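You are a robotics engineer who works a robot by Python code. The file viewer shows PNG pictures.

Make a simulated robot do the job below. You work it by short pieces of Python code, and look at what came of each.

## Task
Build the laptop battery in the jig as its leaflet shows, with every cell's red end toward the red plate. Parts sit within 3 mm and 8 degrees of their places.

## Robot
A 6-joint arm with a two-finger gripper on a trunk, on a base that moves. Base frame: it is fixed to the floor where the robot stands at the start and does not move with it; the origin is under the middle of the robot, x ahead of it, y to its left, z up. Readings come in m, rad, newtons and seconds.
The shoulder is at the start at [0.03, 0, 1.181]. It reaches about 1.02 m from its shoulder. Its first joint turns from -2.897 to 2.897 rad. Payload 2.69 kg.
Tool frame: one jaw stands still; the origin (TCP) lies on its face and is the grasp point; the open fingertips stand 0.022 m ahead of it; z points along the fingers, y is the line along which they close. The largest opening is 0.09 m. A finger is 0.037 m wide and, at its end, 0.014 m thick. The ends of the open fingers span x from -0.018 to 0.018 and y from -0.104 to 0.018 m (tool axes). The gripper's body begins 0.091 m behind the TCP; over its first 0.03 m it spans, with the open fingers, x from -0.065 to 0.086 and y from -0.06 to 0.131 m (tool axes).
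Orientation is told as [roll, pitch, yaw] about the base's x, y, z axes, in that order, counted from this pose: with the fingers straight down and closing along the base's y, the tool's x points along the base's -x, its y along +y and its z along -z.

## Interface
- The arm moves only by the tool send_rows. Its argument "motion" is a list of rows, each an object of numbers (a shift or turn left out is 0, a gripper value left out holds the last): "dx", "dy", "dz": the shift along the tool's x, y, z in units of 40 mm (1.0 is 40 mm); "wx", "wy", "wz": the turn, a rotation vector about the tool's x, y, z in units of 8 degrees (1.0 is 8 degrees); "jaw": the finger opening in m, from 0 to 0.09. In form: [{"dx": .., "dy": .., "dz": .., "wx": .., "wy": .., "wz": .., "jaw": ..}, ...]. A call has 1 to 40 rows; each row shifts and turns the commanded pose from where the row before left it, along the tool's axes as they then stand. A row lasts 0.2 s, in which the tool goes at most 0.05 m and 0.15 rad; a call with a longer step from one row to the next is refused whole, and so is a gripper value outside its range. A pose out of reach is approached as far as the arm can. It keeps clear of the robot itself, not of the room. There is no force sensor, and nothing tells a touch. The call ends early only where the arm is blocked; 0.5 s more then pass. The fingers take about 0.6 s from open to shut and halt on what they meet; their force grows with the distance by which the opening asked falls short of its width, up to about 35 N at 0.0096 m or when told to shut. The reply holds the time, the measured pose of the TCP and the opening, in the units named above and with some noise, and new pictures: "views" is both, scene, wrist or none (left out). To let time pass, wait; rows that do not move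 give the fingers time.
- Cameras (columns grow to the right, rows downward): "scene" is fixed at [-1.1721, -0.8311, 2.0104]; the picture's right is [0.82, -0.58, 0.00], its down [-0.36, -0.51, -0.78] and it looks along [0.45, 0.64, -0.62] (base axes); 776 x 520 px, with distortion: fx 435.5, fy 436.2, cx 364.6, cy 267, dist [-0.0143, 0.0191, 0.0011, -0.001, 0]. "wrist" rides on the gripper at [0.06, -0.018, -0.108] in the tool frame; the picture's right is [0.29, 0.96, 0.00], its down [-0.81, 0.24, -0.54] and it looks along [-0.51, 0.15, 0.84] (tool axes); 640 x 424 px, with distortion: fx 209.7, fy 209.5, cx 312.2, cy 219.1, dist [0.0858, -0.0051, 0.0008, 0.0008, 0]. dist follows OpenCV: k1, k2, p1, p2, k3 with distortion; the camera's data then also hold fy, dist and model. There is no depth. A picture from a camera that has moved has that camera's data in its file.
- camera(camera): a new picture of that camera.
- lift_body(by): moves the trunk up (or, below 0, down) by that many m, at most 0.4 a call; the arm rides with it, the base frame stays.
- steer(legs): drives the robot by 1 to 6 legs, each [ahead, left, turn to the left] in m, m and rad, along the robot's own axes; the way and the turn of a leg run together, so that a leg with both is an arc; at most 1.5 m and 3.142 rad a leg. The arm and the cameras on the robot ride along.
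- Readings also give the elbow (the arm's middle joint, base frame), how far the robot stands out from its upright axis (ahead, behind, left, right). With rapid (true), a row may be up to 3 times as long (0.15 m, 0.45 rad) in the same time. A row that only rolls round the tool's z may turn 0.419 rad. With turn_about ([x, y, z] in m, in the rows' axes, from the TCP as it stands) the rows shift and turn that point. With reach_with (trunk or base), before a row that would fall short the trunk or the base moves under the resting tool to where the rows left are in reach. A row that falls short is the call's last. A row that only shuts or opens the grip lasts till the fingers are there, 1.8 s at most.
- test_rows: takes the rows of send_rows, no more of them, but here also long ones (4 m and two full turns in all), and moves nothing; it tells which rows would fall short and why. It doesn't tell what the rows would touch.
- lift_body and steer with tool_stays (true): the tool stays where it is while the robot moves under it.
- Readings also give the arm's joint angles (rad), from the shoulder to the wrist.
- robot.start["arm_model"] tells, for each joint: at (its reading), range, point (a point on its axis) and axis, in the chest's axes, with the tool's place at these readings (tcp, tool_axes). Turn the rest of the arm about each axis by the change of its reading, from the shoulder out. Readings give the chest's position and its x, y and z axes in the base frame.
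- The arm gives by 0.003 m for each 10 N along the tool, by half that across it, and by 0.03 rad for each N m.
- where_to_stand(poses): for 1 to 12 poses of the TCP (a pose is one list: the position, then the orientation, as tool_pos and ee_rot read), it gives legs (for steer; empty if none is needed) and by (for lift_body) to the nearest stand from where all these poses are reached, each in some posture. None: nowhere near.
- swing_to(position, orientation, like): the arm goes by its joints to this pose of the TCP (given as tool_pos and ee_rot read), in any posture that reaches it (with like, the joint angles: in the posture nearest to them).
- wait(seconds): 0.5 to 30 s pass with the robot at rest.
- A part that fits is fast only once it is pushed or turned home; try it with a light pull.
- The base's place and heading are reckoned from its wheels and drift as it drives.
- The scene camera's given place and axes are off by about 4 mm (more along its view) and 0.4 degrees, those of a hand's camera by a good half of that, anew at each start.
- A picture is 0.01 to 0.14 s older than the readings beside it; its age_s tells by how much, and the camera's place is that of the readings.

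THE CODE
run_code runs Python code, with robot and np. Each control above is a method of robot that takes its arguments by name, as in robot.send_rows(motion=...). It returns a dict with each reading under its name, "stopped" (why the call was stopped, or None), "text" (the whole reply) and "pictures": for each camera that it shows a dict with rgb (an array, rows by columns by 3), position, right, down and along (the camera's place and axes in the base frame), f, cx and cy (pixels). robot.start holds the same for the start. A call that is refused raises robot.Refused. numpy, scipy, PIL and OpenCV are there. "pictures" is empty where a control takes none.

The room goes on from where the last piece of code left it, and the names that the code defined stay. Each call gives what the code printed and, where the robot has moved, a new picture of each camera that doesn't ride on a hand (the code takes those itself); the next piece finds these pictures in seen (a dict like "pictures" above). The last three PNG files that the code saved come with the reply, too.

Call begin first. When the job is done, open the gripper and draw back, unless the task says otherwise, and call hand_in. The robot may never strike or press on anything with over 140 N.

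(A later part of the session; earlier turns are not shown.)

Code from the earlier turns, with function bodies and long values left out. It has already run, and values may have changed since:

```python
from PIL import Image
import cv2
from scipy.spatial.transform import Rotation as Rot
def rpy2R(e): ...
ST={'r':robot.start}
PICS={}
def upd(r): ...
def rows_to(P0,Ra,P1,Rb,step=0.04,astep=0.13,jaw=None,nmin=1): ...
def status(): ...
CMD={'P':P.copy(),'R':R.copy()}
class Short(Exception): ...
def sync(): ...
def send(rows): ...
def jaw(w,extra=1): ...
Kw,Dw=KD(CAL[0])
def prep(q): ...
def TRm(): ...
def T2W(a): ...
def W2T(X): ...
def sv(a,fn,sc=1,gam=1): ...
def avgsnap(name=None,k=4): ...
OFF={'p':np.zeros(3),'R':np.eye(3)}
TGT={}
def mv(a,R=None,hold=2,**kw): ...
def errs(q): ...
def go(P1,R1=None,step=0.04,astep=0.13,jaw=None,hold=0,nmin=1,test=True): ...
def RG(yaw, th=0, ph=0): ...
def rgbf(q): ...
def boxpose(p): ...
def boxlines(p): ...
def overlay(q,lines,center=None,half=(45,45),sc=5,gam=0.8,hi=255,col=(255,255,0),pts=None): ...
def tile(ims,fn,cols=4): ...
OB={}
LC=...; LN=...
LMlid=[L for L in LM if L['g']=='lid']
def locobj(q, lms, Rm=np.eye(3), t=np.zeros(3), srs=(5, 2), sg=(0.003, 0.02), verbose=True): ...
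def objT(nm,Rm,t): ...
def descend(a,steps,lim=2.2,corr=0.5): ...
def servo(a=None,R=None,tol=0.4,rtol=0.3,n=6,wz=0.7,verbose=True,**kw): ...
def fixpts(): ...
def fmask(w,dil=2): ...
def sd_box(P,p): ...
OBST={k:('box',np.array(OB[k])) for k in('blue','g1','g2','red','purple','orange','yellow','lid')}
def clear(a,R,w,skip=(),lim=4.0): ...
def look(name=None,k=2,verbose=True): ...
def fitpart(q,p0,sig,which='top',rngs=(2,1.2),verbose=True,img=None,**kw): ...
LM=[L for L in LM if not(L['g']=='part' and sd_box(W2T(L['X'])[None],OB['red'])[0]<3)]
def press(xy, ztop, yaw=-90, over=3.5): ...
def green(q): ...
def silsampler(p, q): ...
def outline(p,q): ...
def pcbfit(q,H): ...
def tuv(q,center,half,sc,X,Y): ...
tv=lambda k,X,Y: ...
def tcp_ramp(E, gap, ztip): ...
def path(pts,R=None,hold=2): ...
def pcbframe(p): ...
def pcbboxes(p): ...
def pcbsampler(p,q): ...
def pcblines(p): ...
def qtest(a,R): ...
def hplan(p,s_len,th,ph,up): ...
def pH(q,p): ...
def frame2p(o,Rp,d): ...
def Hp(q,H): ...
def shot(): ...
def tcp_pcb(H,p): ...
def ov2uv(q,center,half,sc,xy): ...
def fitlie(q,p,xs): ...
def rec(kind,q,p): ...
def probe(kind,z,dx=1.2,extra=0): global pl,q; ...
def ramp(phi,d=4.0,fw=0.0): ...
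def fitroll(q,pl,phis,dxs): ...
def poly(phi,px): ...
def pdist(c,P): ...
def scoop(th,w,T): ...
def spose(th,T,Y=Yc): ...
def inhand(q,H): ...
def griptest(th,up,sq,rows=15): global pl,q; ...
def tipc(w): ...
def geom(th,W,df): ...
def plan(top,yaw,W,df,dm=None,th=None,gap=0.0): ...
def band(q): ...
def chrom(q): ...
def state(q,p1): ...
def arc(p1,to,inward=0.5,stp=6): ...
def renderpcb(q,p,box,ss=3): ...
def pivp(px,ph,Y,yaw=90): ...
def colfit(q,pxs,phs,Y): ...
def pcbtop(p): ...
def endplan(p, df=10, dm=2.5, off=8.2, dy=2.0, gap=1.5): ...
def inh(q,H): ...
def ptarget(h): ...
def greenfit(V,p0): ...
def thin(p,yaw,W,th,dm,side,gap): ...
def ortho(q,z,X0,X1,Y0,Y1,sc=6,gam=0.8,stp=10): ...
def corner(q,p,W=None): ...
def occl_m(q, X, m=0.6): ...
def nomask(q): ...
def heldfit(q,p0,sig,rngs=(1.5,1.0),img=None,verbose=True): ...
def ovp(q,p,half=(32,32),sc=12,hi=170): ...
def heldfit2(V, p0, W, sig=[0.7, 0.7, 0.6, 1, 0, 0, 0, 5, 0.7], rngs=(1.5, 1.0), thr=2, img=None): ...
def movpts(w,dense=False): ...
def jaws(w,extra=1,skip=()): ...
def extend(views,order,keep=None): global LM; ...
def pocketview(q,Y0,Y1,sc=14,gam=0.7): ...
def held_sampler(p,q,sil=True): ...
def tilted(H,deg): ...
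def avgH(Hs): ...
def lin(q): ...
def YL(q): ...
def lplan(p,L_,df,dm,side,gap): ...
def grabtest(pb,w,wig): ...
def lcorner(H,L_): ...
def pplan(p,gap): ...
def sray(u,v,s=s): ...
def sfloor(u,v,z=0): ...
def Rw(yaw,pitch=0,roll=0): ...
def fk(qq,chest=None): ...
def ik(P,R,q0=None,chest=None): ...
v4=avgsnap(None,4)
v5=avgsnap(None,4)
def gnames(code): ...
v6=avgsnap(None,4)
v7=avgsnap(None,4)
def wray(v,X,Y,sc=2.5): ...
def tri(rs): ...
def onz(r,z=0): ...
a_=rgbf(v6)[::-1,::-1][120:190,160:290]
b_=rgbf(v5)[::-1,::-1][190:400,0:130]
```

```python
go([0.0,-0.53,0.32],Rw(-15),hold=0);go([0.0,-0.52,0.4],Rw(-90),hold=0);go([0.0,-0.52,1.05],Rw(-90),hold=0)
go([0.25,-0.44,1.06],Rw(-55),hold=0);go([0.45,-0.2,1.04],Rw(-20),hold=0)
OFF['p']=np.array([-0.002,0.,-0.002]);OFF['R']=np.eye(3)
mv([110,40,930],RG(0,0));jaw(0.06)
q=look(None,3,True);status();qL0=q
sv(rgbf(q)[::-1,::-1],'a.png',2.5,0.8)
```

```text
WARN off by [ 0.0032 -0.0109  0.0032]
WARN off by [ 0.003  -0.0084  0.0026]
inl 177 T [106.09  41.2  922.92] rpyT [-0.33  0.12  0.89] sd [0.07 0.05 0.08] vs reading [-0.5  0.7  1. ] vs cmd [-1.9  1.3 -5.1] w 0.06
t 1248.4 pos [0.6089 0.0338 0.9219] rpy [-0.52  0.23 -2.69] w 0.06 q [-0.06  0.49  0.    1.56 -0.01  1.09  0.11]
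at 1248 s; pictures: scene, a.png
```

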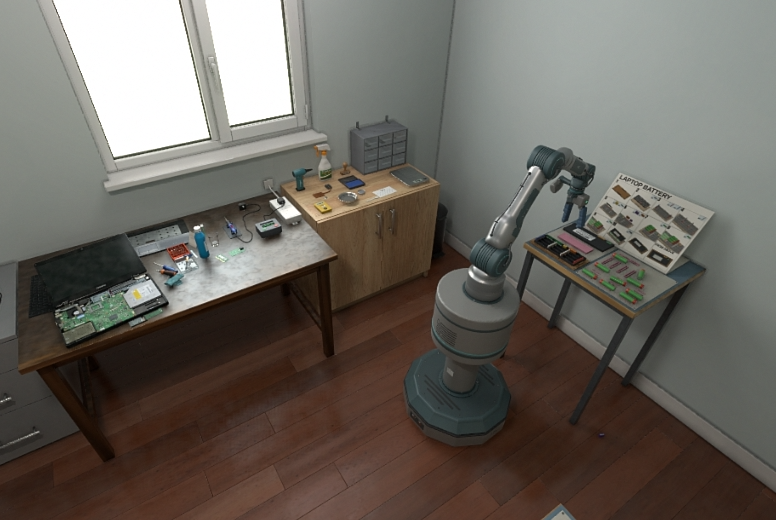

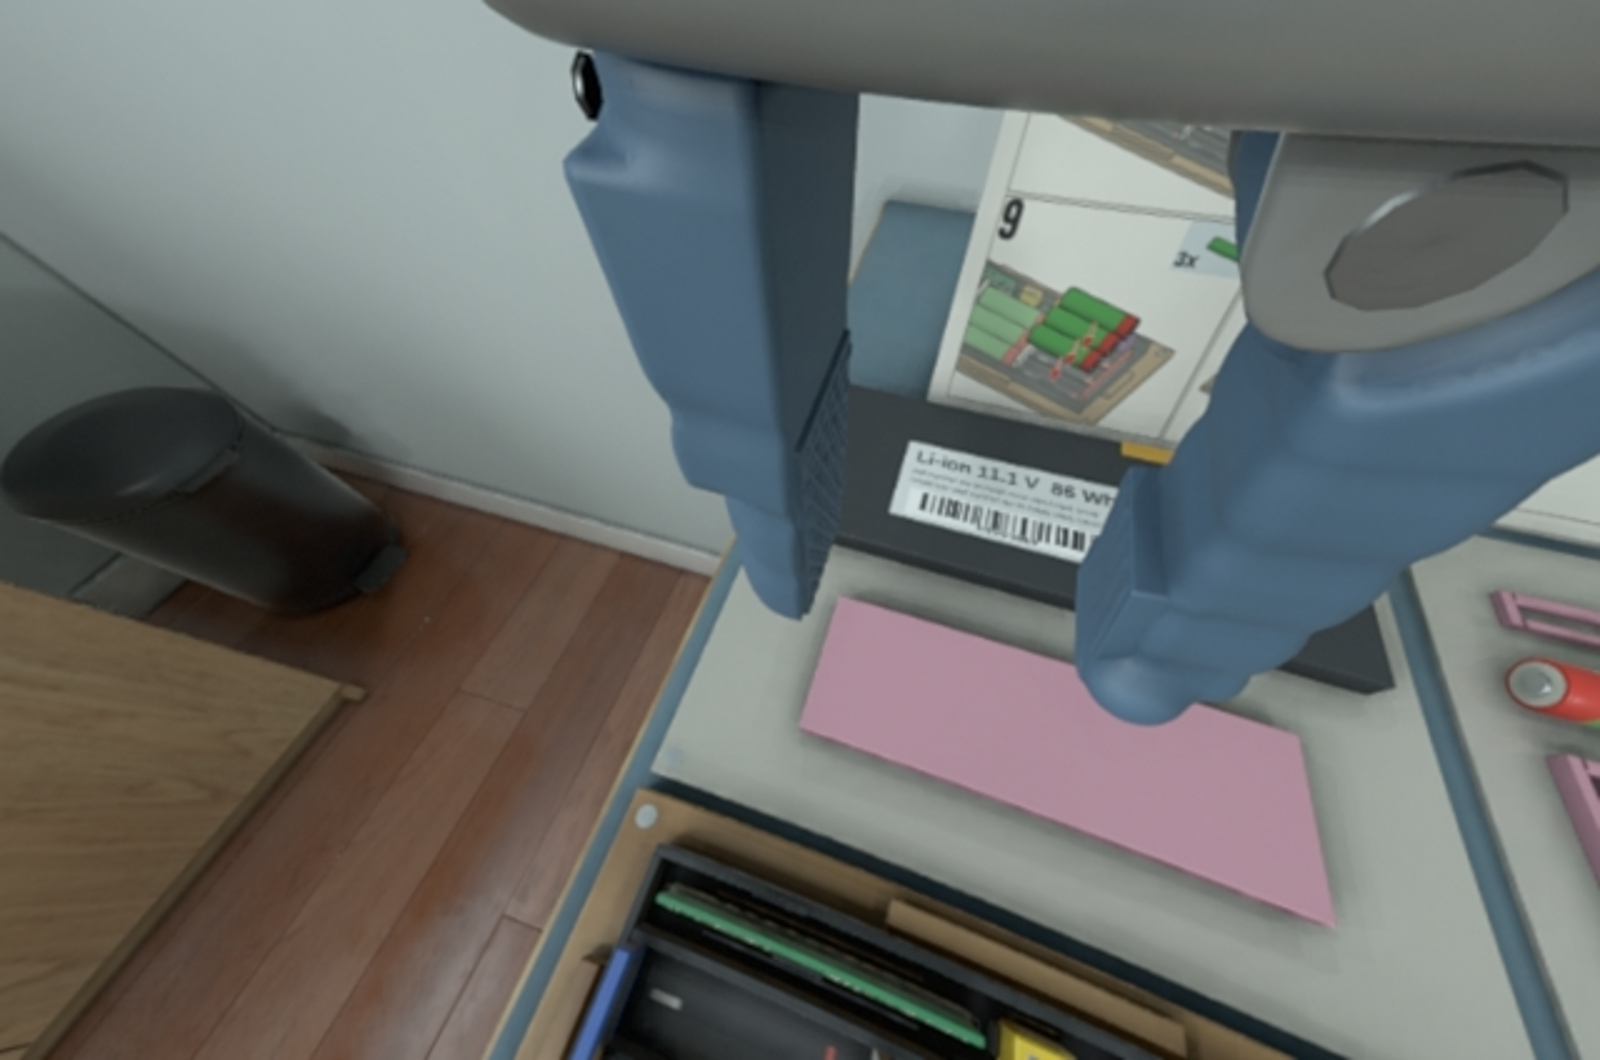

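```python
def onT(v,X,Y,z,sc=2.5): return W2T(onz(wray(v,X,Y,sc),z*1e-3)).round(1)
print('table edge',onT(q,735,537,821.5),onT(q,487,1058,821.5),onT(q,886,202,821.5),'mat',onT(q,652,772,823),onT(q,740,570,823),'leaflet',onT(q,928,400,830),onT(q,1003,113,900))
print('cabinet foot',onz(wray(q,362,700)),'bin',onz(wray(q,400,570)),'skirt',onz(wray(q,700,572)),onT(q,700,572,0),onT(q,420,485,0),sfloor(430,277),sfloor(335,312),sfloor(330,356))
from collections import Counter
print(Counter(L['g'] for L in LM))
LM=[L for L in LM if L['g']!='lid']
print(fixpts())
Rm,t,nin=locobj(q,LMlid);print(objT('lid',Rm,t),nin,OB['lid'])
ap=np.array([198,-149.2-13.5-3,827.5+22]);print(clear(ap,RG(0,0),0,lim=8))
```

```text
table edge [145.1  94.9 821.5] [-22.8  95.2 821.5] [432.3  95.5 821.5] mat [ 48.8  85.5 823. ] [129.7  86.  823. ] leaflet [246.7  27.8 830. ] [380.2  30.9 900. ]
cabinet foot [0.5822 0.8704 0.    ] bin [0.8195 0.9769 0.    ] skirt [0.9585 0.3833 0.    ] [433.9 411.    0. ] [ 448.6 1101.9    0. ] [0.6122 0.874  0.    ] [-0.1406  0.9655  0.    ] [-0.3622  0.669   0.    ]
Counter({'tray': 699, 'fix': 513, 'lid': 339, 'part': 30})
[[  0.      22.    ]
 [  1.9333  22.    ]
 [  3.8667  22.    ]
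 [  5.8     22.    ]
 [  7.7333  22.    ]
 [  9.6667  22.    ]
 [ 11.6     22.    ]
 [  0.     -45.    ]
 [  0.     -42.2083]
 [  0.     -39.4167]
 [  0.     -36.625 ]
 [  0.     -33.8333]
 [  0.     -31.0417]
 [  0.     -28.25  ]
 [  0.     -25.4583]
 [  0.     -22.6667]
 [  0.     -19.875 ]
 [  0.     -17.0833]
 [  0.     -14.2917]
 [  0.     -11.5   ]
 [  0.      -8.7083]
 [  0.      -5.9167]
 [  0.      -3.125 ]
 [  0.      -0.3333]
 [  0.       2.4583]
 [  0.       5.25  ]
 [  0.       8.0417]
 [  0.      10.8333]
 [  0.      13.625 ]
 [  0.      16.4167]
 [  0.      19.2083]
 [  0.      22.    ]
 [ 32.     -45.    ]
 [ 31.7208 -42.2083]
 [ 31.4417 -39.4167]
 [ 31.1625 -36.625 ]
 [ 30.8833 -33.8333]
 [ 30.6042 -31.0417]
 [ 30.325  -28.25  ]
 [ 30.0458 -25.4583]
 [ 25.8    -22.6667]
 [ 20.975  -19.875 ]
 [ 20.4167 -17.0833]
 [ 19.8583 -14.2917]
 [ 19.3    -11.5   ]
 [ 18.7417  -8.7083]
 [ 18.1833  -5.9167]
 [ 17.625   -3.125 ]
 [ 17.0667  -0.3333]
 [ 16.3966   2.4583]
 [ 15.7114   5.25  ]
 [ 15.0261   8.0417]
 [ 14.3409  10.8333]
 [ 13.6557  13.625 ]
 [ 12.9705  16.4167]
 [ 12.2852  19.2083]
 [ 11.6     22.    ]]
(array([198.3129, -39.3729, 834.2271]), array([-0.003 , -0.1206,  0.0141])) 80 [198.3083 -39.3558 834.2239  90.0393 219.6574  87.7104  11.    ]
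[('fixed', 'lid', 3.3), ('fixed', 'mat', 4.5), ('moving', 'H', 7.9)]
at 1248 s; pictures: none, as the robot has not moved
```

```python
jaw(0)
mv([190,-168,900],RG(0,0));servo([198,-167,872],tol=0.8,n=4)
descend([198,-167,850],[10,0])
LP=(np.eye(3),np.zeros(3))
def lidlook(dY=0,k=1):
    global LP
    q=look(None,k,False);Rm,t,nin=locobj(q,LMlid,LP[0],LP[1]+TRm()@[0,dY*1e-3,0],srs=(7,2));LP=(Rm,t);top,rv=objT('lid',Rm,t)
    print('tcp',W2T(q['P']).round(1),'err',errs(q)[0].round(1),q['nin'],'lid',top.round(1),rv.round(2),nin);return q
q=lidlook()
for Y_,d_ in ((-163,0),(-160,2),(-155,5),(-148,7)):
    mv([198,Y_,850],step=0.004);q=lidlook(d_)
sv(rgbf(q)[::-1,::-1],'a.png',2.5,0.8)
```

```text
servo 2 at [ 197.51 -166.82  872.62] err [-0.49  0.18  0.62] [-0.11 -0.26 -0.2 ] inl 80 sd [0.15 0.08 0.13] w 0.0
  dz 10 err [-2.43 -0.12  0.52] [-0.09 -0.28 -0.2 ] w 0.0 inl 75
  dz 0 err [-1.07  0.09  1.15] [-0.08 -0.22 -0.17] w 0.0 inl 59
tcp [ 196.9 -166.9  851.2] err [-1.1  0.1  1.2] 59 lid [198.4 -39.1 834.1] [0.02 0.09 0.02] 161
tcp [ 197.4 -162.7  850.6] err [-0.6  0.3  0.6] 63 lid [198.3 -36.3 834.2] [-0.07  0.   -0.06] 161
tcp [ 197.1 -160.1  850.5] err [-0.9 -0.1  0.5] 57 lid [198.3 -33.7 834.1] [-0.02  0.04 -0.09] 162
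tcp [ 196.4 -154.4  850.4] err [-1.6  0.6  0.4] 45 lid [198.1 -27.9 834.2] [-0.    0.02 -0.12] 160
tcp [ 196.8 -147.5  850.6] err [-1.2  0.5  0.6] 47 lid [198.1 -21.  834.1] [ 0.02  0.05 -0.04] 162
at 1260 s; pictures: scene, a.png
```

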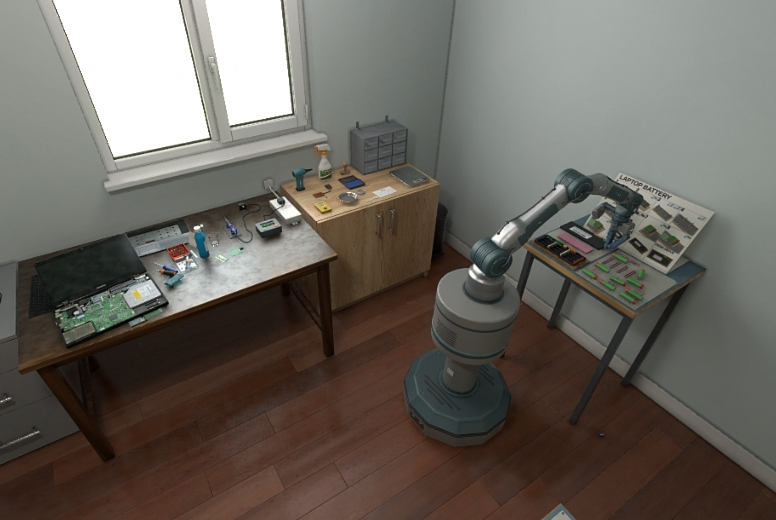

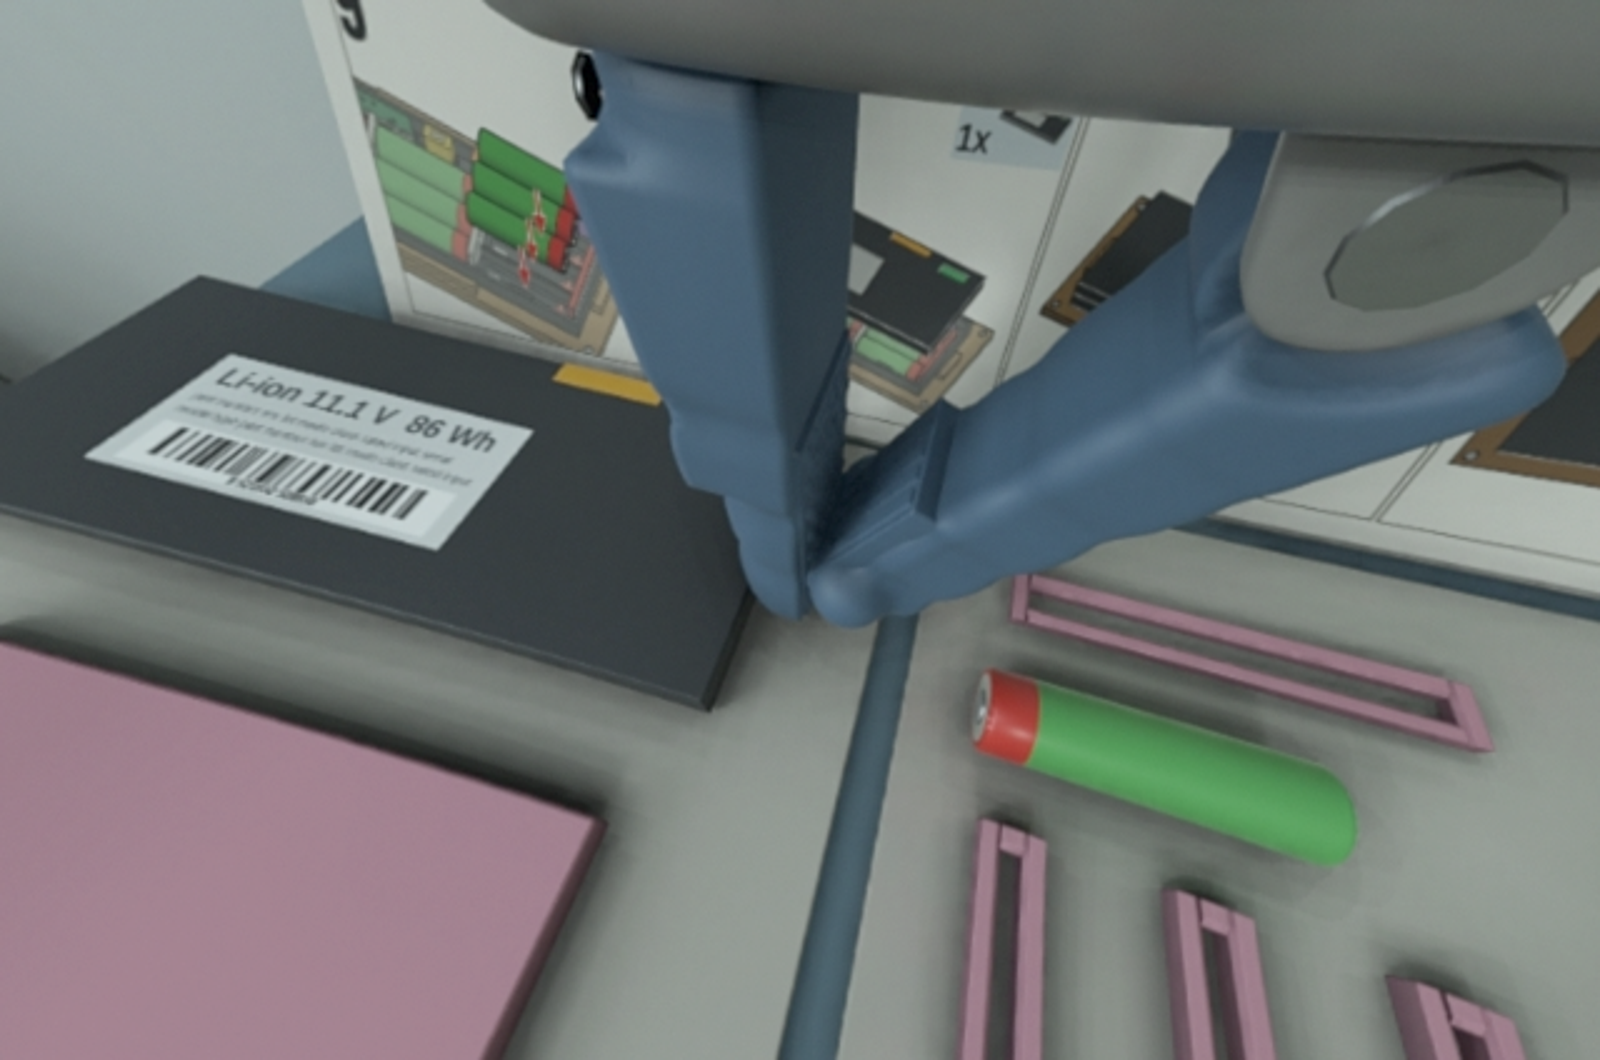

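```python
for i in range(9):
    y0=objT('lid',*LP)[0][1]
    mv(TGT['a']+[0,2,0],step=0.004);q=lidlook(1.5)
    if errs(q)[0][1]<-1.0: print('lag');break
```

```text
tcp [ 197.4 -145.6  850.8] err [-0.6  0.4  0.8] 44 lid [198.2 -19.  834. ] [ 0.02 -0.02 -0.05] 162
tcp [ 196.7 -143.6  851.2] err [-1.3  0.4  1.2] 46 lid [198.  -17.2 834.2] [ 0.01  0.03 -0.06] 161
tcp [ 197.  -141.5  850.8] err [-1.   0.5  0.8] 45 lid [198.1 -15.1 834.1] [ 0.02  0.02 -0.04] 163
tcp [ 196.5 -138.8  851.2] err [-1.5  1.2  1.2] 41 lid [197.9 -12.5 834.1] [-0.02  0.03 -0.11] 161
tcp [ 196.4 -137.5  850.7] err [-1.6  0.5  0.7] 40 lid [197.9 -11.1 834.1] [ 0.01  0.02 -0.1 ] 160
tcp [ 196.9 -135.2  851.4] err [-1.1  0.8  1.4] 40 lid [198.   -8.8 834.1] [ 0.05  0.05 -0.08] 161
tcp [ 196.6 -132.4  851.6] err [-1.4  1.6  1.6] 39 lid [197.9  -6.  834.1] [ 0.03  0.07 -0.18] 162
tcp [ 197.3 -130.2  851.6] err [-0.7  1.8  1.6] 37 lid [197.9  -3.8 834.3] [ 0.02  0.08 -0.21] 163
tcp [ 197.1 -128.6  851.2] err [-0.9  1.4  1.2] 32 lid [198.   -2.  834.1] [ 0.05  0.06 -0.24] 162
at 1267 s; pictures: scene
```

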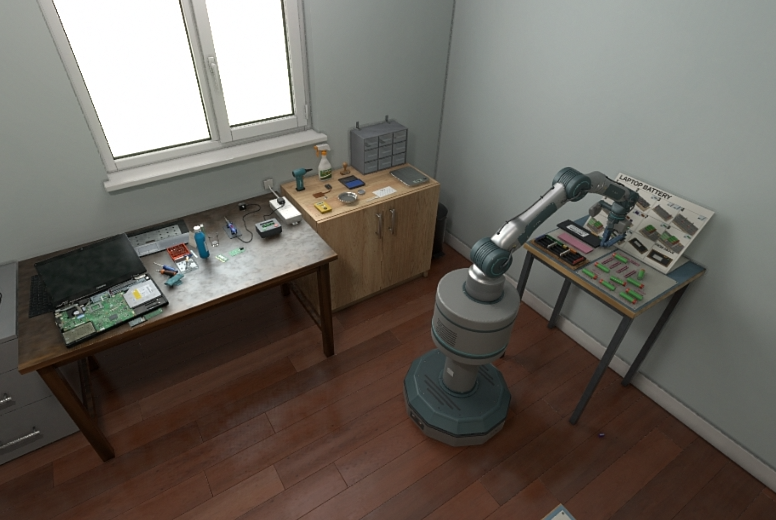

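```python
for i in range(5):
    mv(TGT['a']+[0,10,0],step=0.004);q=lidlook(10)
sv(rgbf(q)[::-1,::-1],'a.png',2.5,0.8)
mv(TGT['a']+[0,-5,0],step=0.004);mv(TGT['a']+[-10,0,50],step=0.02)
def Rside(al):
    c_,s_=np.cos(np.radians(al)),np.sin(np.radians(al));z=np.array([-s_,-c_,0]);y=np.array([0,0,1.]);return TRm()@np.c_[np.cross(y,z),y,z]
Pg=T2W([211,128,835]);Rg=Rside(30)
for bx,by in ((0,0),(0.1,0.2),(0.2,0.3),(0.2,0.4),(0.25,0.45),(0.3,0.5),(0.15,0.5)):
    for cz in (0.965,1.15):
        best=None
        for q0 in ([0,0.8,0,1.5,1.5,1.5,0],[0,0.8,0,1.5,-1.5,1.5,0],[0,0.8,0,1.5,1.5,-1.5,0],[0,0.8,0,1.5,-1.5,-1.5,0],[0,0.8,0,1.5,1.5,1.5,2.5],[0,0.8,0,1.5,1.5,1.5,-2.5],[0,0.8,0,1.5,-1.5,1.5,2.5],[0,0.8,0,1.5,-1.5,1.5,-2.5]):
            qq,e=ik(Pg,Rg,q0,(np.array([bx,by,cz]),np.eye(3)))
            if e<1e-3 and qq[5]>0: best=qq;break
        print(bx,by,cz,None if best is None else best.round(2))
```

```text
tcp [ 197.9 -119.6  851.7] err [-0.1  0.4  1.7] 32 lid [198.1   6.6 834.1] [ 0.01  0.05 -0.34] 163
tcp [ 196.8 -109.4  851.7] err [-1.2  0.6  1.7] 28 lid [198.2  16.9 834.1] [ 0.05  0.06 -0.52] 162
tcp [196.5 -99.7 849.8] err [-1.5  0.3 -0.2] 25 lid [198.   26.8 834.1] [-0.01  0.03 -0.51] 162
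tcp [197.2 -90.6 850.6] err [-0.8 -0.6  0.6] 28 lid [198.4  36.8 834. ] [ 0.02  0.06 -0.48] 160
tcp [197.6 -80.6 850.7] err [-0.4 -0.6  0.7] 14 lid [198.5  46.  833.8] [ 0.01 -0.03 -0.45] 161
0 0 0.965 None
0 0 1.15 None
0.1 0.2 0.965 None
0.1 0.2 1.15 None
0.2 0.3 0.965 [-0.02  1.08  0.    1.46 -1.05  1.9  -2.09]
0.2 0.3 1.15 [-0.02  1.49  0.    1.15 -1.03  1.85 -1.99]
0.2 0.4 0.965 [ 0.14  1.09  0.    1.43 -1.2   1.82 -2.14]
0.2 0.4 1.15 [ 0.14  1.5   0.    1.12 -1.18  1.79 -2.05]
0.25 0.45 0.965 [ 0.24  1.03  0.    1.59 -1.27  1.74 -2.06]
0.25 0.45 1.15 [ 0.24  1.44  0.    1.31 -1.25  1.7  -1.95]
0.3 0.5 0.965 [ 0.35  0.99  0.    1.72 -1.35  1.67 -2.  ]
0.3 0.5 1.15 [ 0.35  1.4   0.    1.44 -1.34  1.64 -1.86]
0.15 0.5 0.965 [ 0.27  1.24  0.    1.08 -1.35  1.8  -2.37]
0.15 0.5 1.15 [ 0.27  1.69  0.    0.63 -1.35  1.8  -2.36]
at 1275 s; pictures: scene, a.png
```

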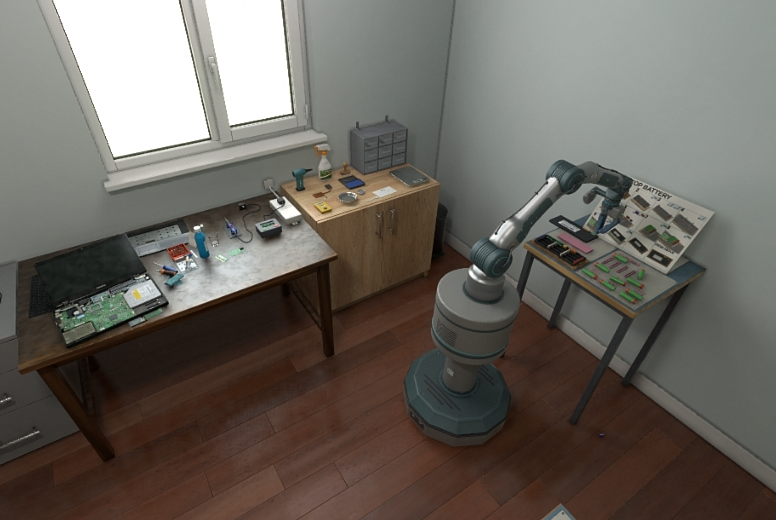

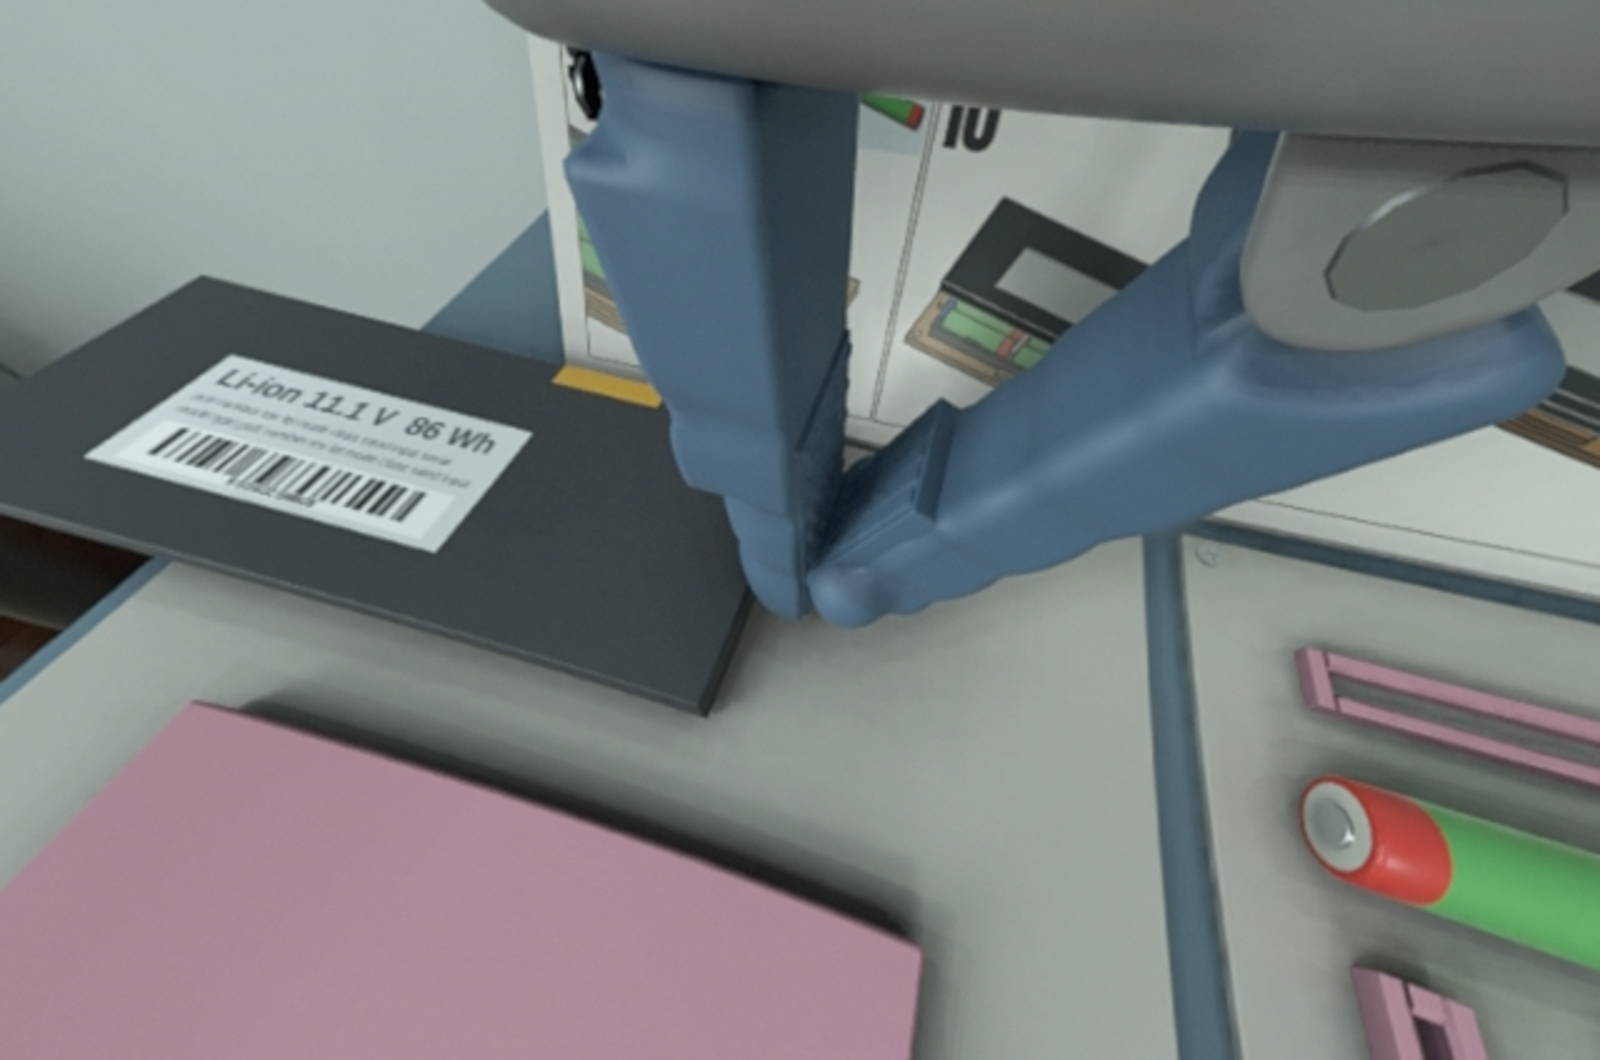

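```python
mv([198,-86,850],step=0.02);mv([198,-74,850],step=0.004);q=lidlook(6);mv(TGT['a']+[0,-5,0],step=0.004);mv(TGT['a']+[-10,0,50],step=0.02)
mv([120,20,915]);jaw(0.06);q=lidlook(0,3);qL1=q
top,rv=objT('lid',*LP);plid=np.r_[top,OB['lid'][3]+rv[2],OB['lid'][4:7]];OBST['lid']=('box',plid);print(plid)
# map <- odometry correction
DM={'R':np.eye(3),'t':np.zeros(3)}
def cur():
    r=ST['r']; return DM['R']@np.array(r['tool_pos'],float)+DM['t'],DM['R']@rpy2R(r['ee_rot'])
def snap(name=None):
    p=dict(robot.camera(camera='wrist')['pictures']['wrist'])
    p['position']=DM['R']@np.array(p['position'])+DM['t']
    for k in('right','down','along'): p[k]=DM['R']@np.array(p[k])
    p['tp'],p['tR']=cur()
    if name: PICS[name]=p
    return p
def chest():
    return DM['R']@np.array(ST['r']['chest position'])+DM['t'],DM['R']@np.array(ST['r']['chest axes']).T
def basepose():
    x,y,h=ST['r']['robot x, y, heading'];p=DM['R']@[x,y,0]+DM['t'];return np.array([p[0],p[1],h+np.arctan2(DM['R'][1,0],DM['R'][0,0])])
def resync():
    sync();OFF['p']=np.zeros(3);OFF['R']=np.eye(3);TGT['a'],TGT['R']=W2T(CMD['P']),CMD['R'].copy()
def drive(x,y,h=None):
    b=basepose();h=b[2] if h is None else h
    d=Rot.from_euler('z',-b[2]).apply([x-b[0],y-b[1],0]);legs=[]
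    if np.hypot(d[0],d[1])>0.003: legs.append([float(d[0]),float(d[1]),0.0])
    if abs(h-b[2])>0.01: legs.append([0.,0.,float(h-b[2])])
    r=upd(robot.steer(legs=legs));resync();print('base',basepose().round(3),r['stopped']);return r
def reloc(verbose=True,k=2):
    q=avgsnap(None,k);q['jaw']=ST['r']['width'];q['emask']=fmask(max(0,q['jaw']*1e3),1);q['mask']=cv2.dilate(q['emask'],np.ones((9,9),np.uint8));prep(q)
    Rm,t,nin=locobj(q,LM,srs=(16,5,2),sg=(.02,.03))
    Xc=T2W([50,-50,830]);yaw=np.arctan2(Rm[1,0],Rm[0,0]);sh=Rm@Xc+t-Xc
    print('reloc inl',nin,'shift mm',(sh*1e3).round(1),'rot',np.degrees(Rot.from_matrix(Rm).as_rotvec()).round(2))
    if nin>=25:
        Ri=Rot.from_euler('z',-yaw).as_matrix();ti=Xc-Ri@(Xc+sh*[1,1,0])
        DM['R'],DM['t']=Ri@DM['R'],Ri@DM['t']+ti;resync()
    return nin
mv([-20,20,1000],RG(0,0))
drive(0.12,0.30);drive(0.25,0.45);status()
```

```text
tcp [197.3 -75.1 850.2] err [-0.7 -1.1  0.2] 15 lid [198.4  51.7 834. ] [ 0.    0.02 -0.21] 161
tcp [117.   19.7 916.7] err [-3.  -0.3  1.7] 104 lid [198.   51.5 834.4] [-0.07 -0.17 -0.33] 30
[198.0415  51.4918 834.4279  89.7102 219.6574  87.7104  11.    ]
base [ 0.114  0.296 -0.018] None
base [ 0.245  0.446 -0.017] None
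t 1287.8 pos [0.7279 0.4575 1.0024] rpy [-0.17 -0.11 -4.53] w 0.0599 q [-0.04  0.13  0.    1.88 -0.    1.14  0.11]
at 1288 s; pictures: scene
```

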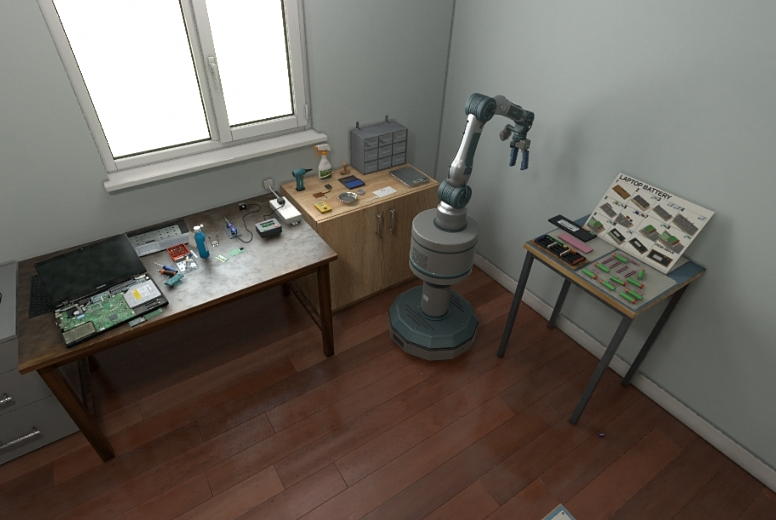

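```python
mv([20,20,990],RG(-10,0),hold=0);mv([20,10,935],RG(-10,0));status()
reloc();reloc()
q=lidlook(0,2);sv(rgbf(q)[::-1,::-1],'a.png',2,0.8);print(basepose())
```

```text
t 1292.8 pos [0.5242 0.0058 0.9367] rpy [  0.11   0.11 -13.29] w 0.0599 q [ 1.04  0.31  0.    1.81  0.    1.02 -0.83]
reloc inl 220 shift mm [ -4.9 -15.    0.3] rot [-0.21 -0.12 -0.54]
reloc inl 303 shift mm [0.  0.  0.4] rot [-0.22 -0.11  0.01]
tcp [ 28.3  20.1 936.8] err [ 1.3 -2.2  0.1] 303 lid [197.3  51.7 834.1] [-0.25 -0.12 -0.27] 10
[ 0.2452  0.458  -0.0078]
at 1293 s; pictures: scene, a.png
```

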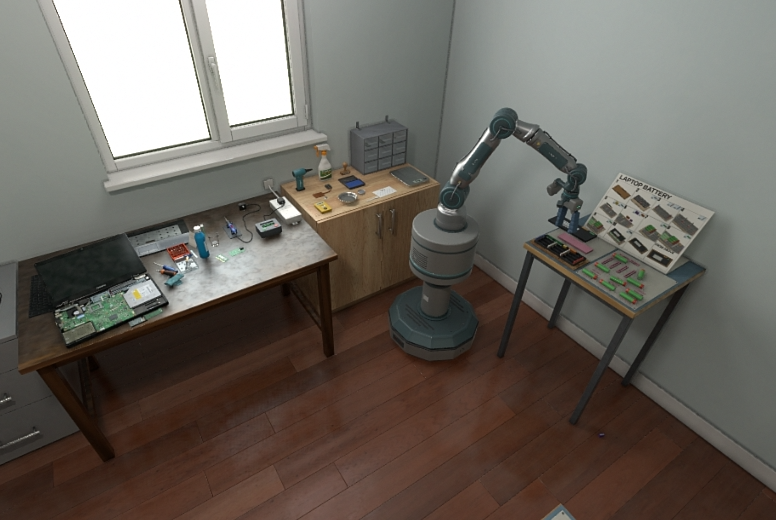

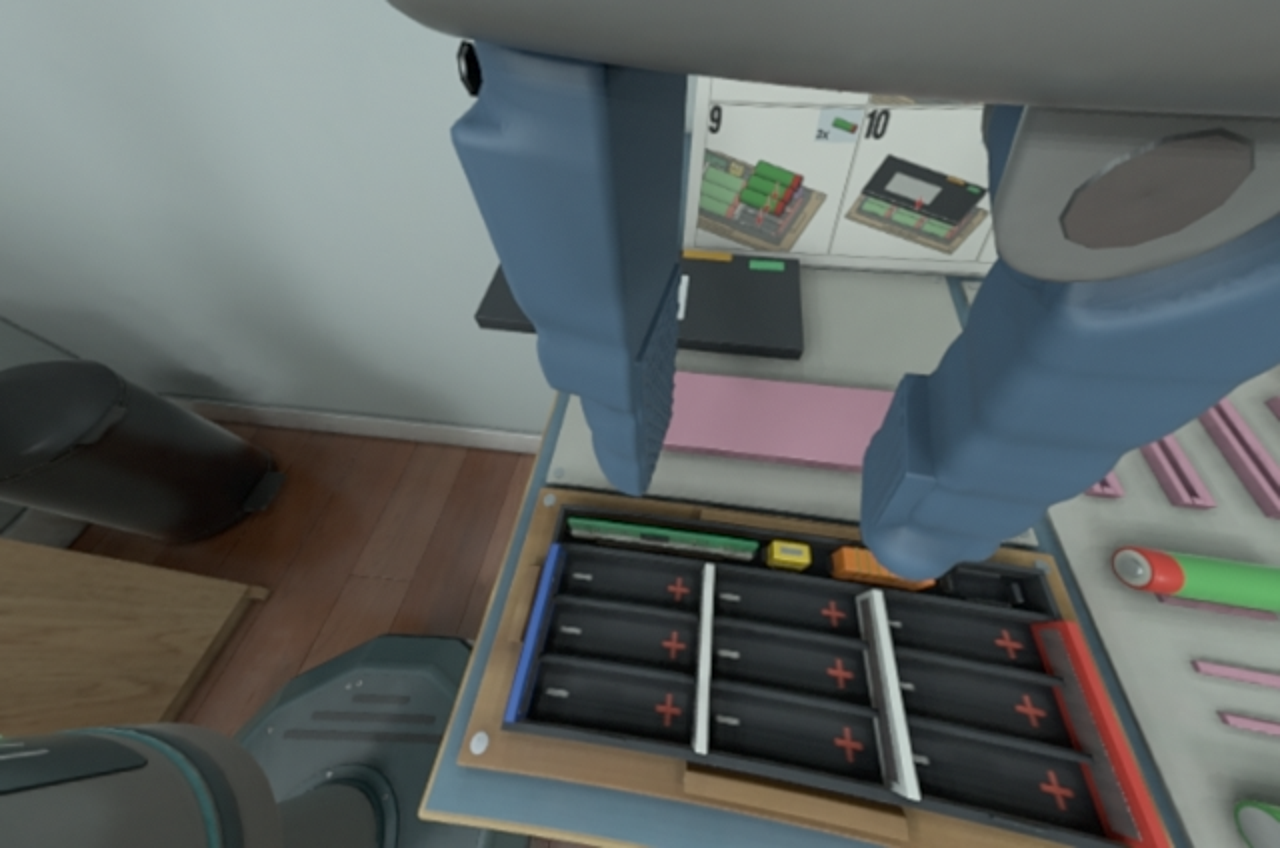

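```python
def fkm(qq): return fk(qq,chest())
def ikm(P,R,q0=None): return ik(P,R,q0,chest())
GB=np.array([[x,y,z] for x in(-65,10,86) for y in(-80,0,80,150) for z in(-91,-150,-200)]+[[x,190,z] for x in(-30,30) for z in (-100,-240)]+[[x,y,z] for x in(-19,19) for y,z in((14,22),(-104,5),(-50,15),(32,-30),(-80,-50))],float)
HELD={'pts':np.zeros((0,3))}
ENV={'top':np.array([181,-187,822,0,505,566,62.]),'tray':np.array([-12,-40,850,0,90,222,28.]),'leg':np.array([-37.5,-435,770,0,25,25,770.]),'legL':np.array([-37.5,58,770,0,25,25,770.]),
     'leaf':np.array([340,-205,1130,0,185,480,310.]),'cells':np.array([60,-310,842,0,250,260,20.])}
def armpts(qq,P=None,R=None):
    p,Rt=fkm(qq);P=p[-1] if P is None else P;R=Rt if R is None else R
    seg=lambda a_,b_,n:np.linspace(a_,b_,n)
    A=np.r_[seg(p[1],p[3],8),seg(p[3],p[5],9),seg(p[5],P-R[:,2]*0.15,3)]
    return [('arm',W2T(A),70),('hand',W2T(P+GB*1e-3@R.T),0)]+([('held',W2T(P+HELD['pts']*1e-3@R.T),0)] if len(HELD['pts']) else [])
def roomclear(qq,P=None,R=None,skip=()):
    o={}
    for nm,A,rad in armpts(qq,P,R):
        o[nm+'-wall']=435-A[:,0].max()-rad;o[nm+'-floor']=A[:,2].min()-rad
        for k,b in ENV.items():
            if k not in skip: o[nm+'-'+k]=sd_box(A,b).min()-rad
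    return o
def worst(os_,n=5):
    m={k:min(o[k] for o in os_) for k in os_[0]};return [(k,int(m[k])) for k in sorted(m,key=m.get)[:n]]
def jplan(P1,R1,q0=None):
    qa=np.array(ST['r']['joint angles'],float);qb,e=ikm(P1,R1,qa if q0 is None else q0);assert e<1e-3,(e,qb)
    n=int(np.ceil(np.abs(qb-qa).max()/0.07))+1;Q=np.linspace(qa,qb,n+1);F=[fkm(x) for x in Q]
    dP=CMD['P']-F[0][0][-1];dR=CMD['R']@F[0][1].T;rv=Rot.from_matrix(dR).as_rotvec()
    poses=[(f[0][-1]+dP*(1-s),Rot.from_rotvec(rv*(1-s)).as_matrix()@f[1]) for f,s in zip(F,np.linspace(0,1,n+1))]
    print('q',qb.round(2),worst([roomclear(x) for x in Q]))
    return poses[1:]
def runposes(poses,step=0.035,astep=0.11,hold=2):
    rows=[];Pa,Ra=CMD['P'],CMD['R']
    for Pb,Rb in poses: rows+=rows_to(Pa,Ra,Pb,Rb,step,astep);Pa,Ra=Pb,Rb
    rows+=[{'dx':0.0}]*hold
    for i in range(0,len(rows),40):
        t=robot.test_rows(motion=rows[i:i+40])['text']
        if 'every row is in reach' not in t: print(t);resync();raise Short()
        send(rows[i:i+40])
    CMD['P'],CMD['R']=Pa,Ra;TGT['a'],TGT['R']=W2T(Pa),Ra;OFF['p']=np.zeros(3);OFF['R']=np.eye(3)
print(W2T(np.array([[0.4234,-0.4192,0],[0.4227,-0.4442,0]])),W2T(sfloor(501,356)),W2T(sfloor(624.5,384.5)))
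mv([20,20,1000],hold=0);mv([150,330,1000],RG(20,0));status()
ps=jplan(T2W([170,260,850]),Rside(30),[0.24,1.03,0,1.59,-1.27,1.74,-2.06])
print(np.array([W2T(p_[0]) for p_ in ps[::4]]).round(0))
```

```text
[[ -50.4963 -423.1387    0.    ]
 [ -49.647  -448.134     0.    ]] [-41.0338  81.4935   0.    ] [ 396.1801 -426.7345    0.    ]
t 1296.7 pos [0.6654 0.3029 0.9984] rpy [-0.34 -0.11 15.7 ] w 0.0599 q [ 0.33  0.04  0.    1.99 -0.    1.1  -0.62]
q [ 0.02  0.93  0.    1.79 -1.05  1.79 -1.94] [('arm-wall', 73), ('hand-wall', 78), ('hand-top', 138), ('hand-leaf', 183), ('hand-tray', 189)]
[[146. 326. 986.]
 [130. 307. 939.]
 [122. 286. 906.]
 [128. 267. 884.]
 [148. 258. 866.]]
at 1297 s; pictures: scene
```

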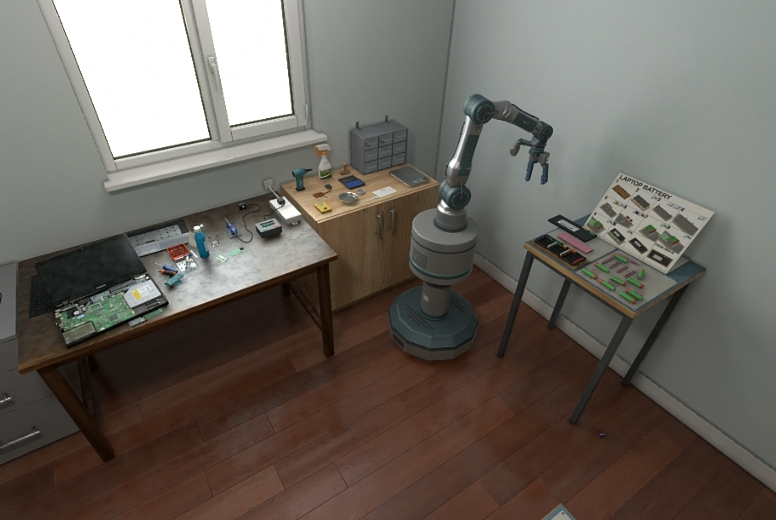

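```python
runposes(ps);status()
q=look(None,3,True);qs0=q
mv([175,215,770],step=0.02);mv([175,160,765],step=0.02);status();q=look(None,5,True);qs1=q
def svr(v,fn,sc=2.5,gain=1,gam=0.6,rot=1): sv(np.rot90(rgbf(v),rot)*gain,fn,sc,gam)
svr(qs0,'a.png',2,rot=1);svr(qs1,'b.png',2.5,1.3,0.5,rot=1)
```

```text
t 1305.6 pos [0.6792 0.235  0.8481] rpy [ 89.95   0.34 145.59] w 0.0599 q [ 0.01  0.92  0.    1.81 -1.03  1.79 -1.92]
inl 0 T [165.54 261.39 848.75] rpyT [ 89.9    0.32 149.72] sd [0.7  0.72 0.72] vs reading [ 0.1 -0.6  0.7] vs cmd [-4.5  1.4 -1.2] w 0.0599
t 1308.3 pos [0.6804 0.1331 0.7644] rpy [ 89.95   0.34 145.47] w 0.0599 q [ 0.2   1.12  0.    1.68 -1.2   1.7  -1.88]
inl 0 T [174.28 160.19 764.9 ] rpyT [ 89.93   0.34 149.58] sd [0.7  0.72 0.72] vs reading [ 0.5 -0.2  0.5] vs cmd [-0.7  0.2 -0.1] w 0.0599
at 1308 s; pictures: scene, a.png, b.png
```

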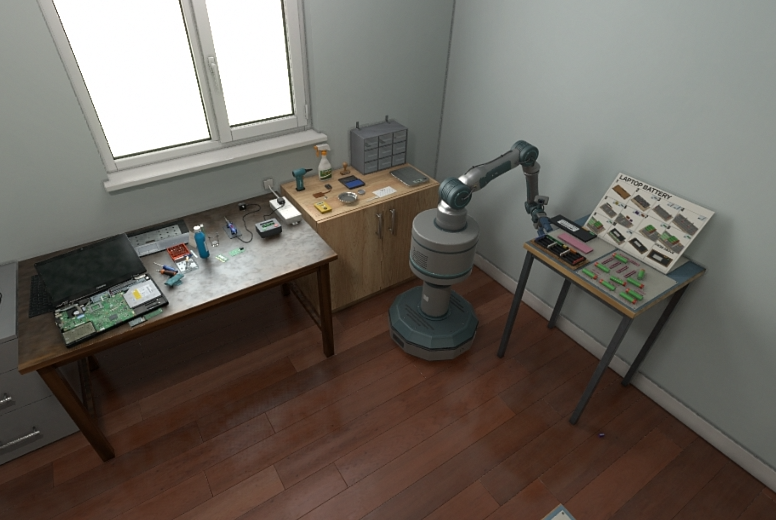

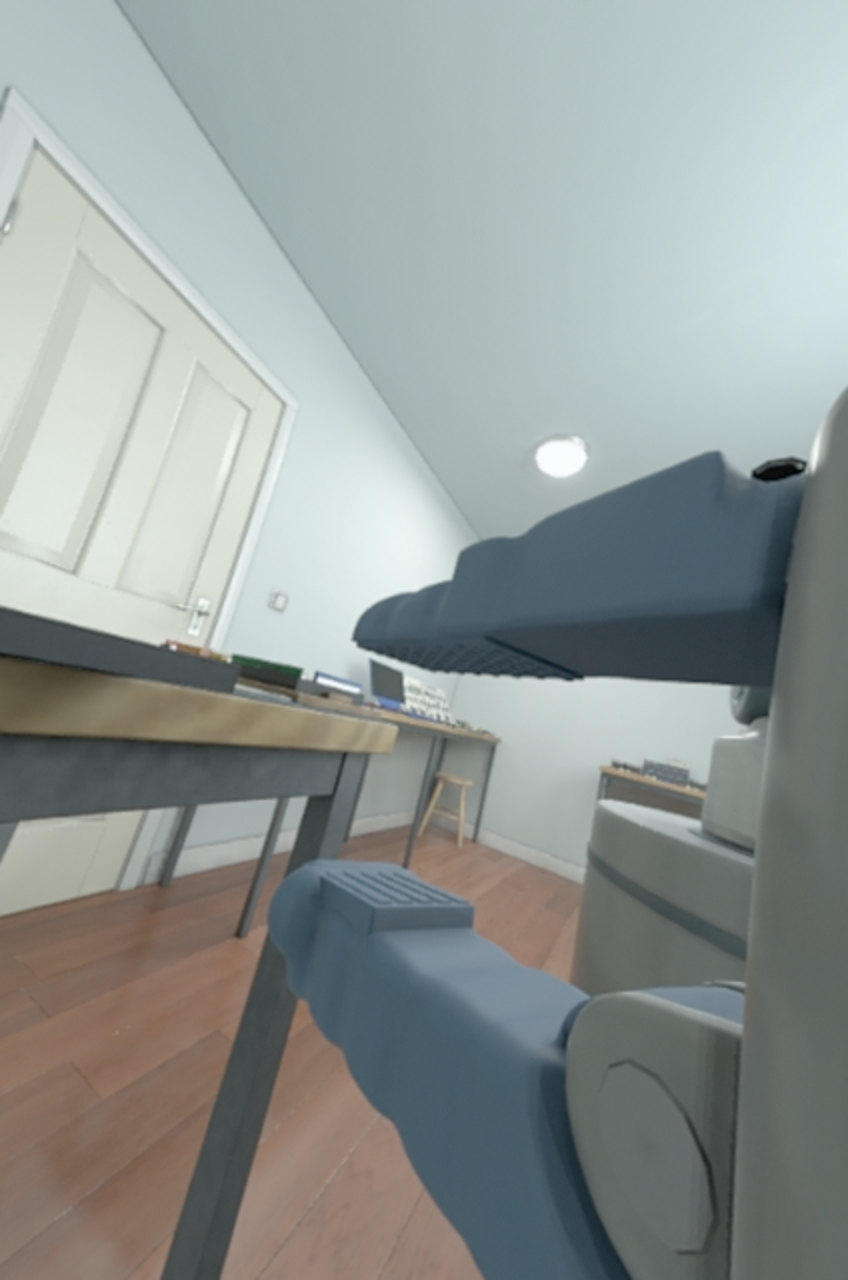

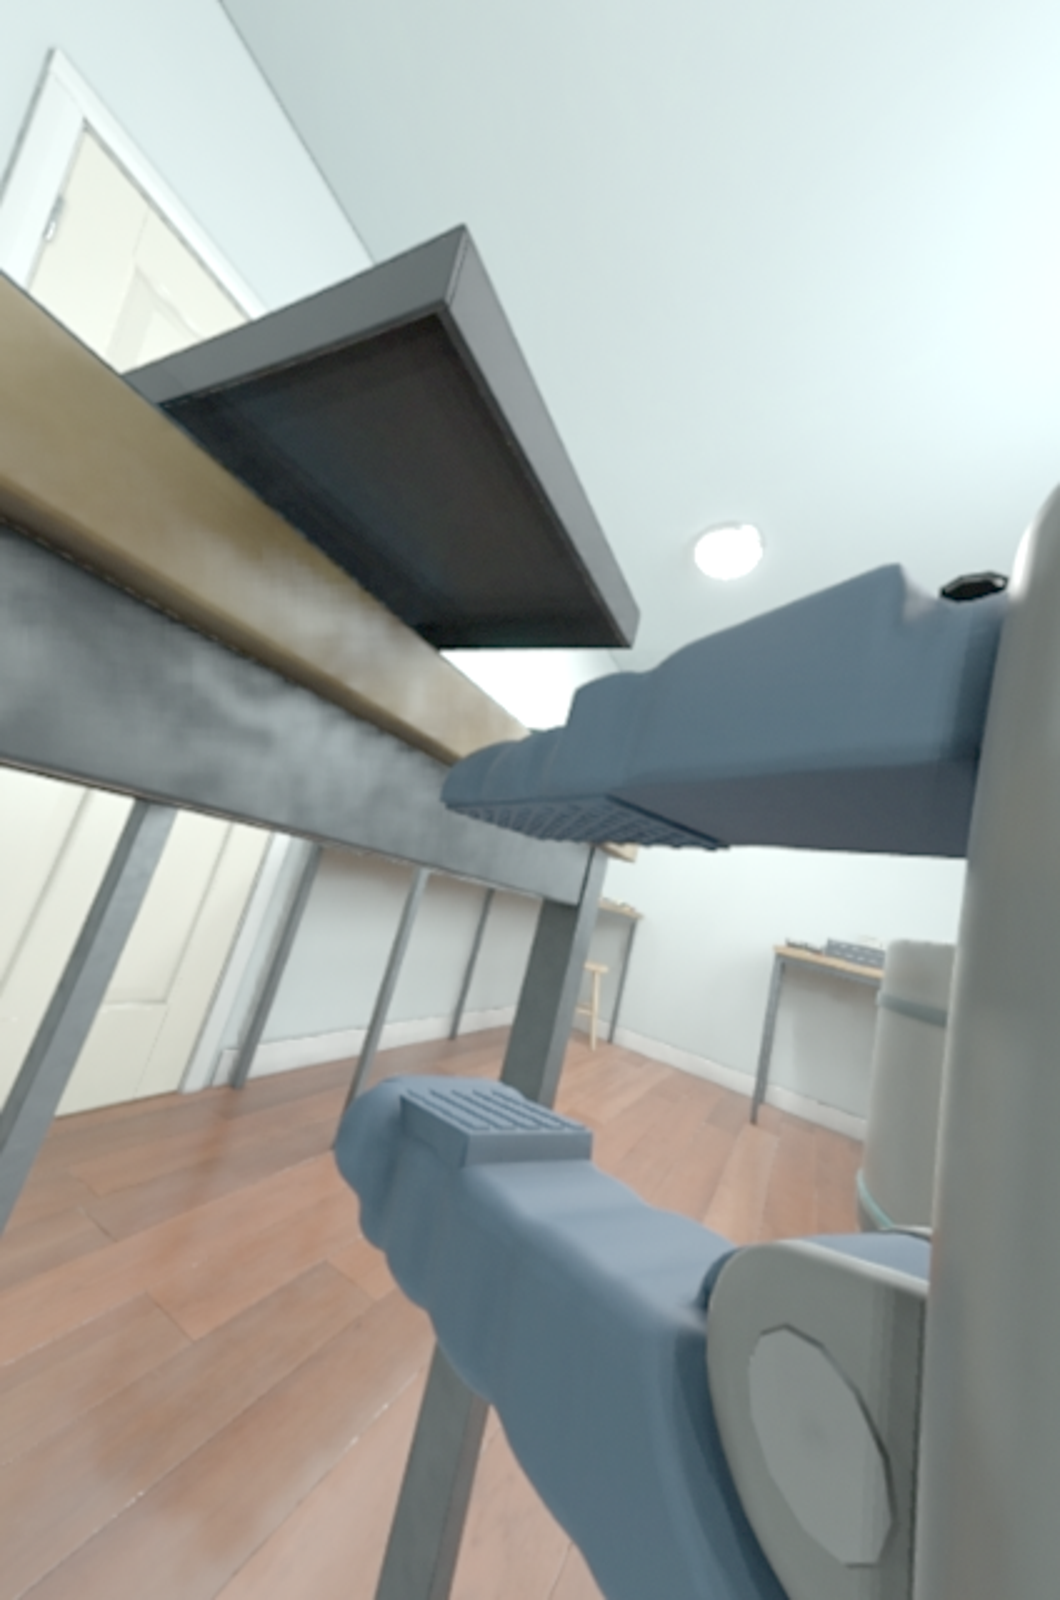

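```python
q=look(None,12,False);qs1=q
pl_=plid.copy()
pl_=fitpart(q,pl_,[4,4,3,0.5,0,0,0,0,0],which='all',rngs=(5,3,1.5))
def inner(p,t=1.5,tt=2.0):
    p2=np.array(p).copy();c_,Rb,d=boxpose(p);p2[:3]-=Rb[:,2]*tt;p2[4]-=2*t;p2[5]-=2*t;p2[6]-=tt;return p2
ctr=np.array([215,140,828])
A_=overlay(q,[],center=ctr,half=(95,110),sc=5,gam=0.45,hi=130);B_=overlay(q,boxlines(pl_)+boxlines(inner(pl_)),center=ctr,half=(95,110),sc=5,gam=0.45,hi=130)
tile([np.rot90(A_,-1),np.rot90(B_,-1)],'o.png',1)
C_=overlay(q,[],center=[242,161,823],half=(30,30),sc=20,gam=0.5,hi=110);Image.fromarray(np.rot90(C_,-1)).save('a.png')
```

```text
Traceback (most recent call last):
  File "code202", line 3, in <module>
    pl_=fitpart(q,pl_,[4,4,3,0.5,0,0,0,0,0],which='all',rngs=(5,3,1.5))
  File "code63", line 3, in fitpart
    return fitgen([q] if isinstance(q,dict) else q,boxsampler(which=which,trim=0.8,ds=1.5,**kw),p0,sig,rngs=rngs,verbose=verbose,img=img)
  File "code44", line 60, in fitgen
    s_=least_squares(res,p[fr],diff_step=None,x_scale=1.0,max_nfev=15);p[fr]=s_.x
                         ~^^^^
IndexError: boolean index did not match indexed array along axis 0; size of axis is 7 but size of corresponding boolean axis is 9
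at 1308 s; pictures: none, as the robot has not moved
```

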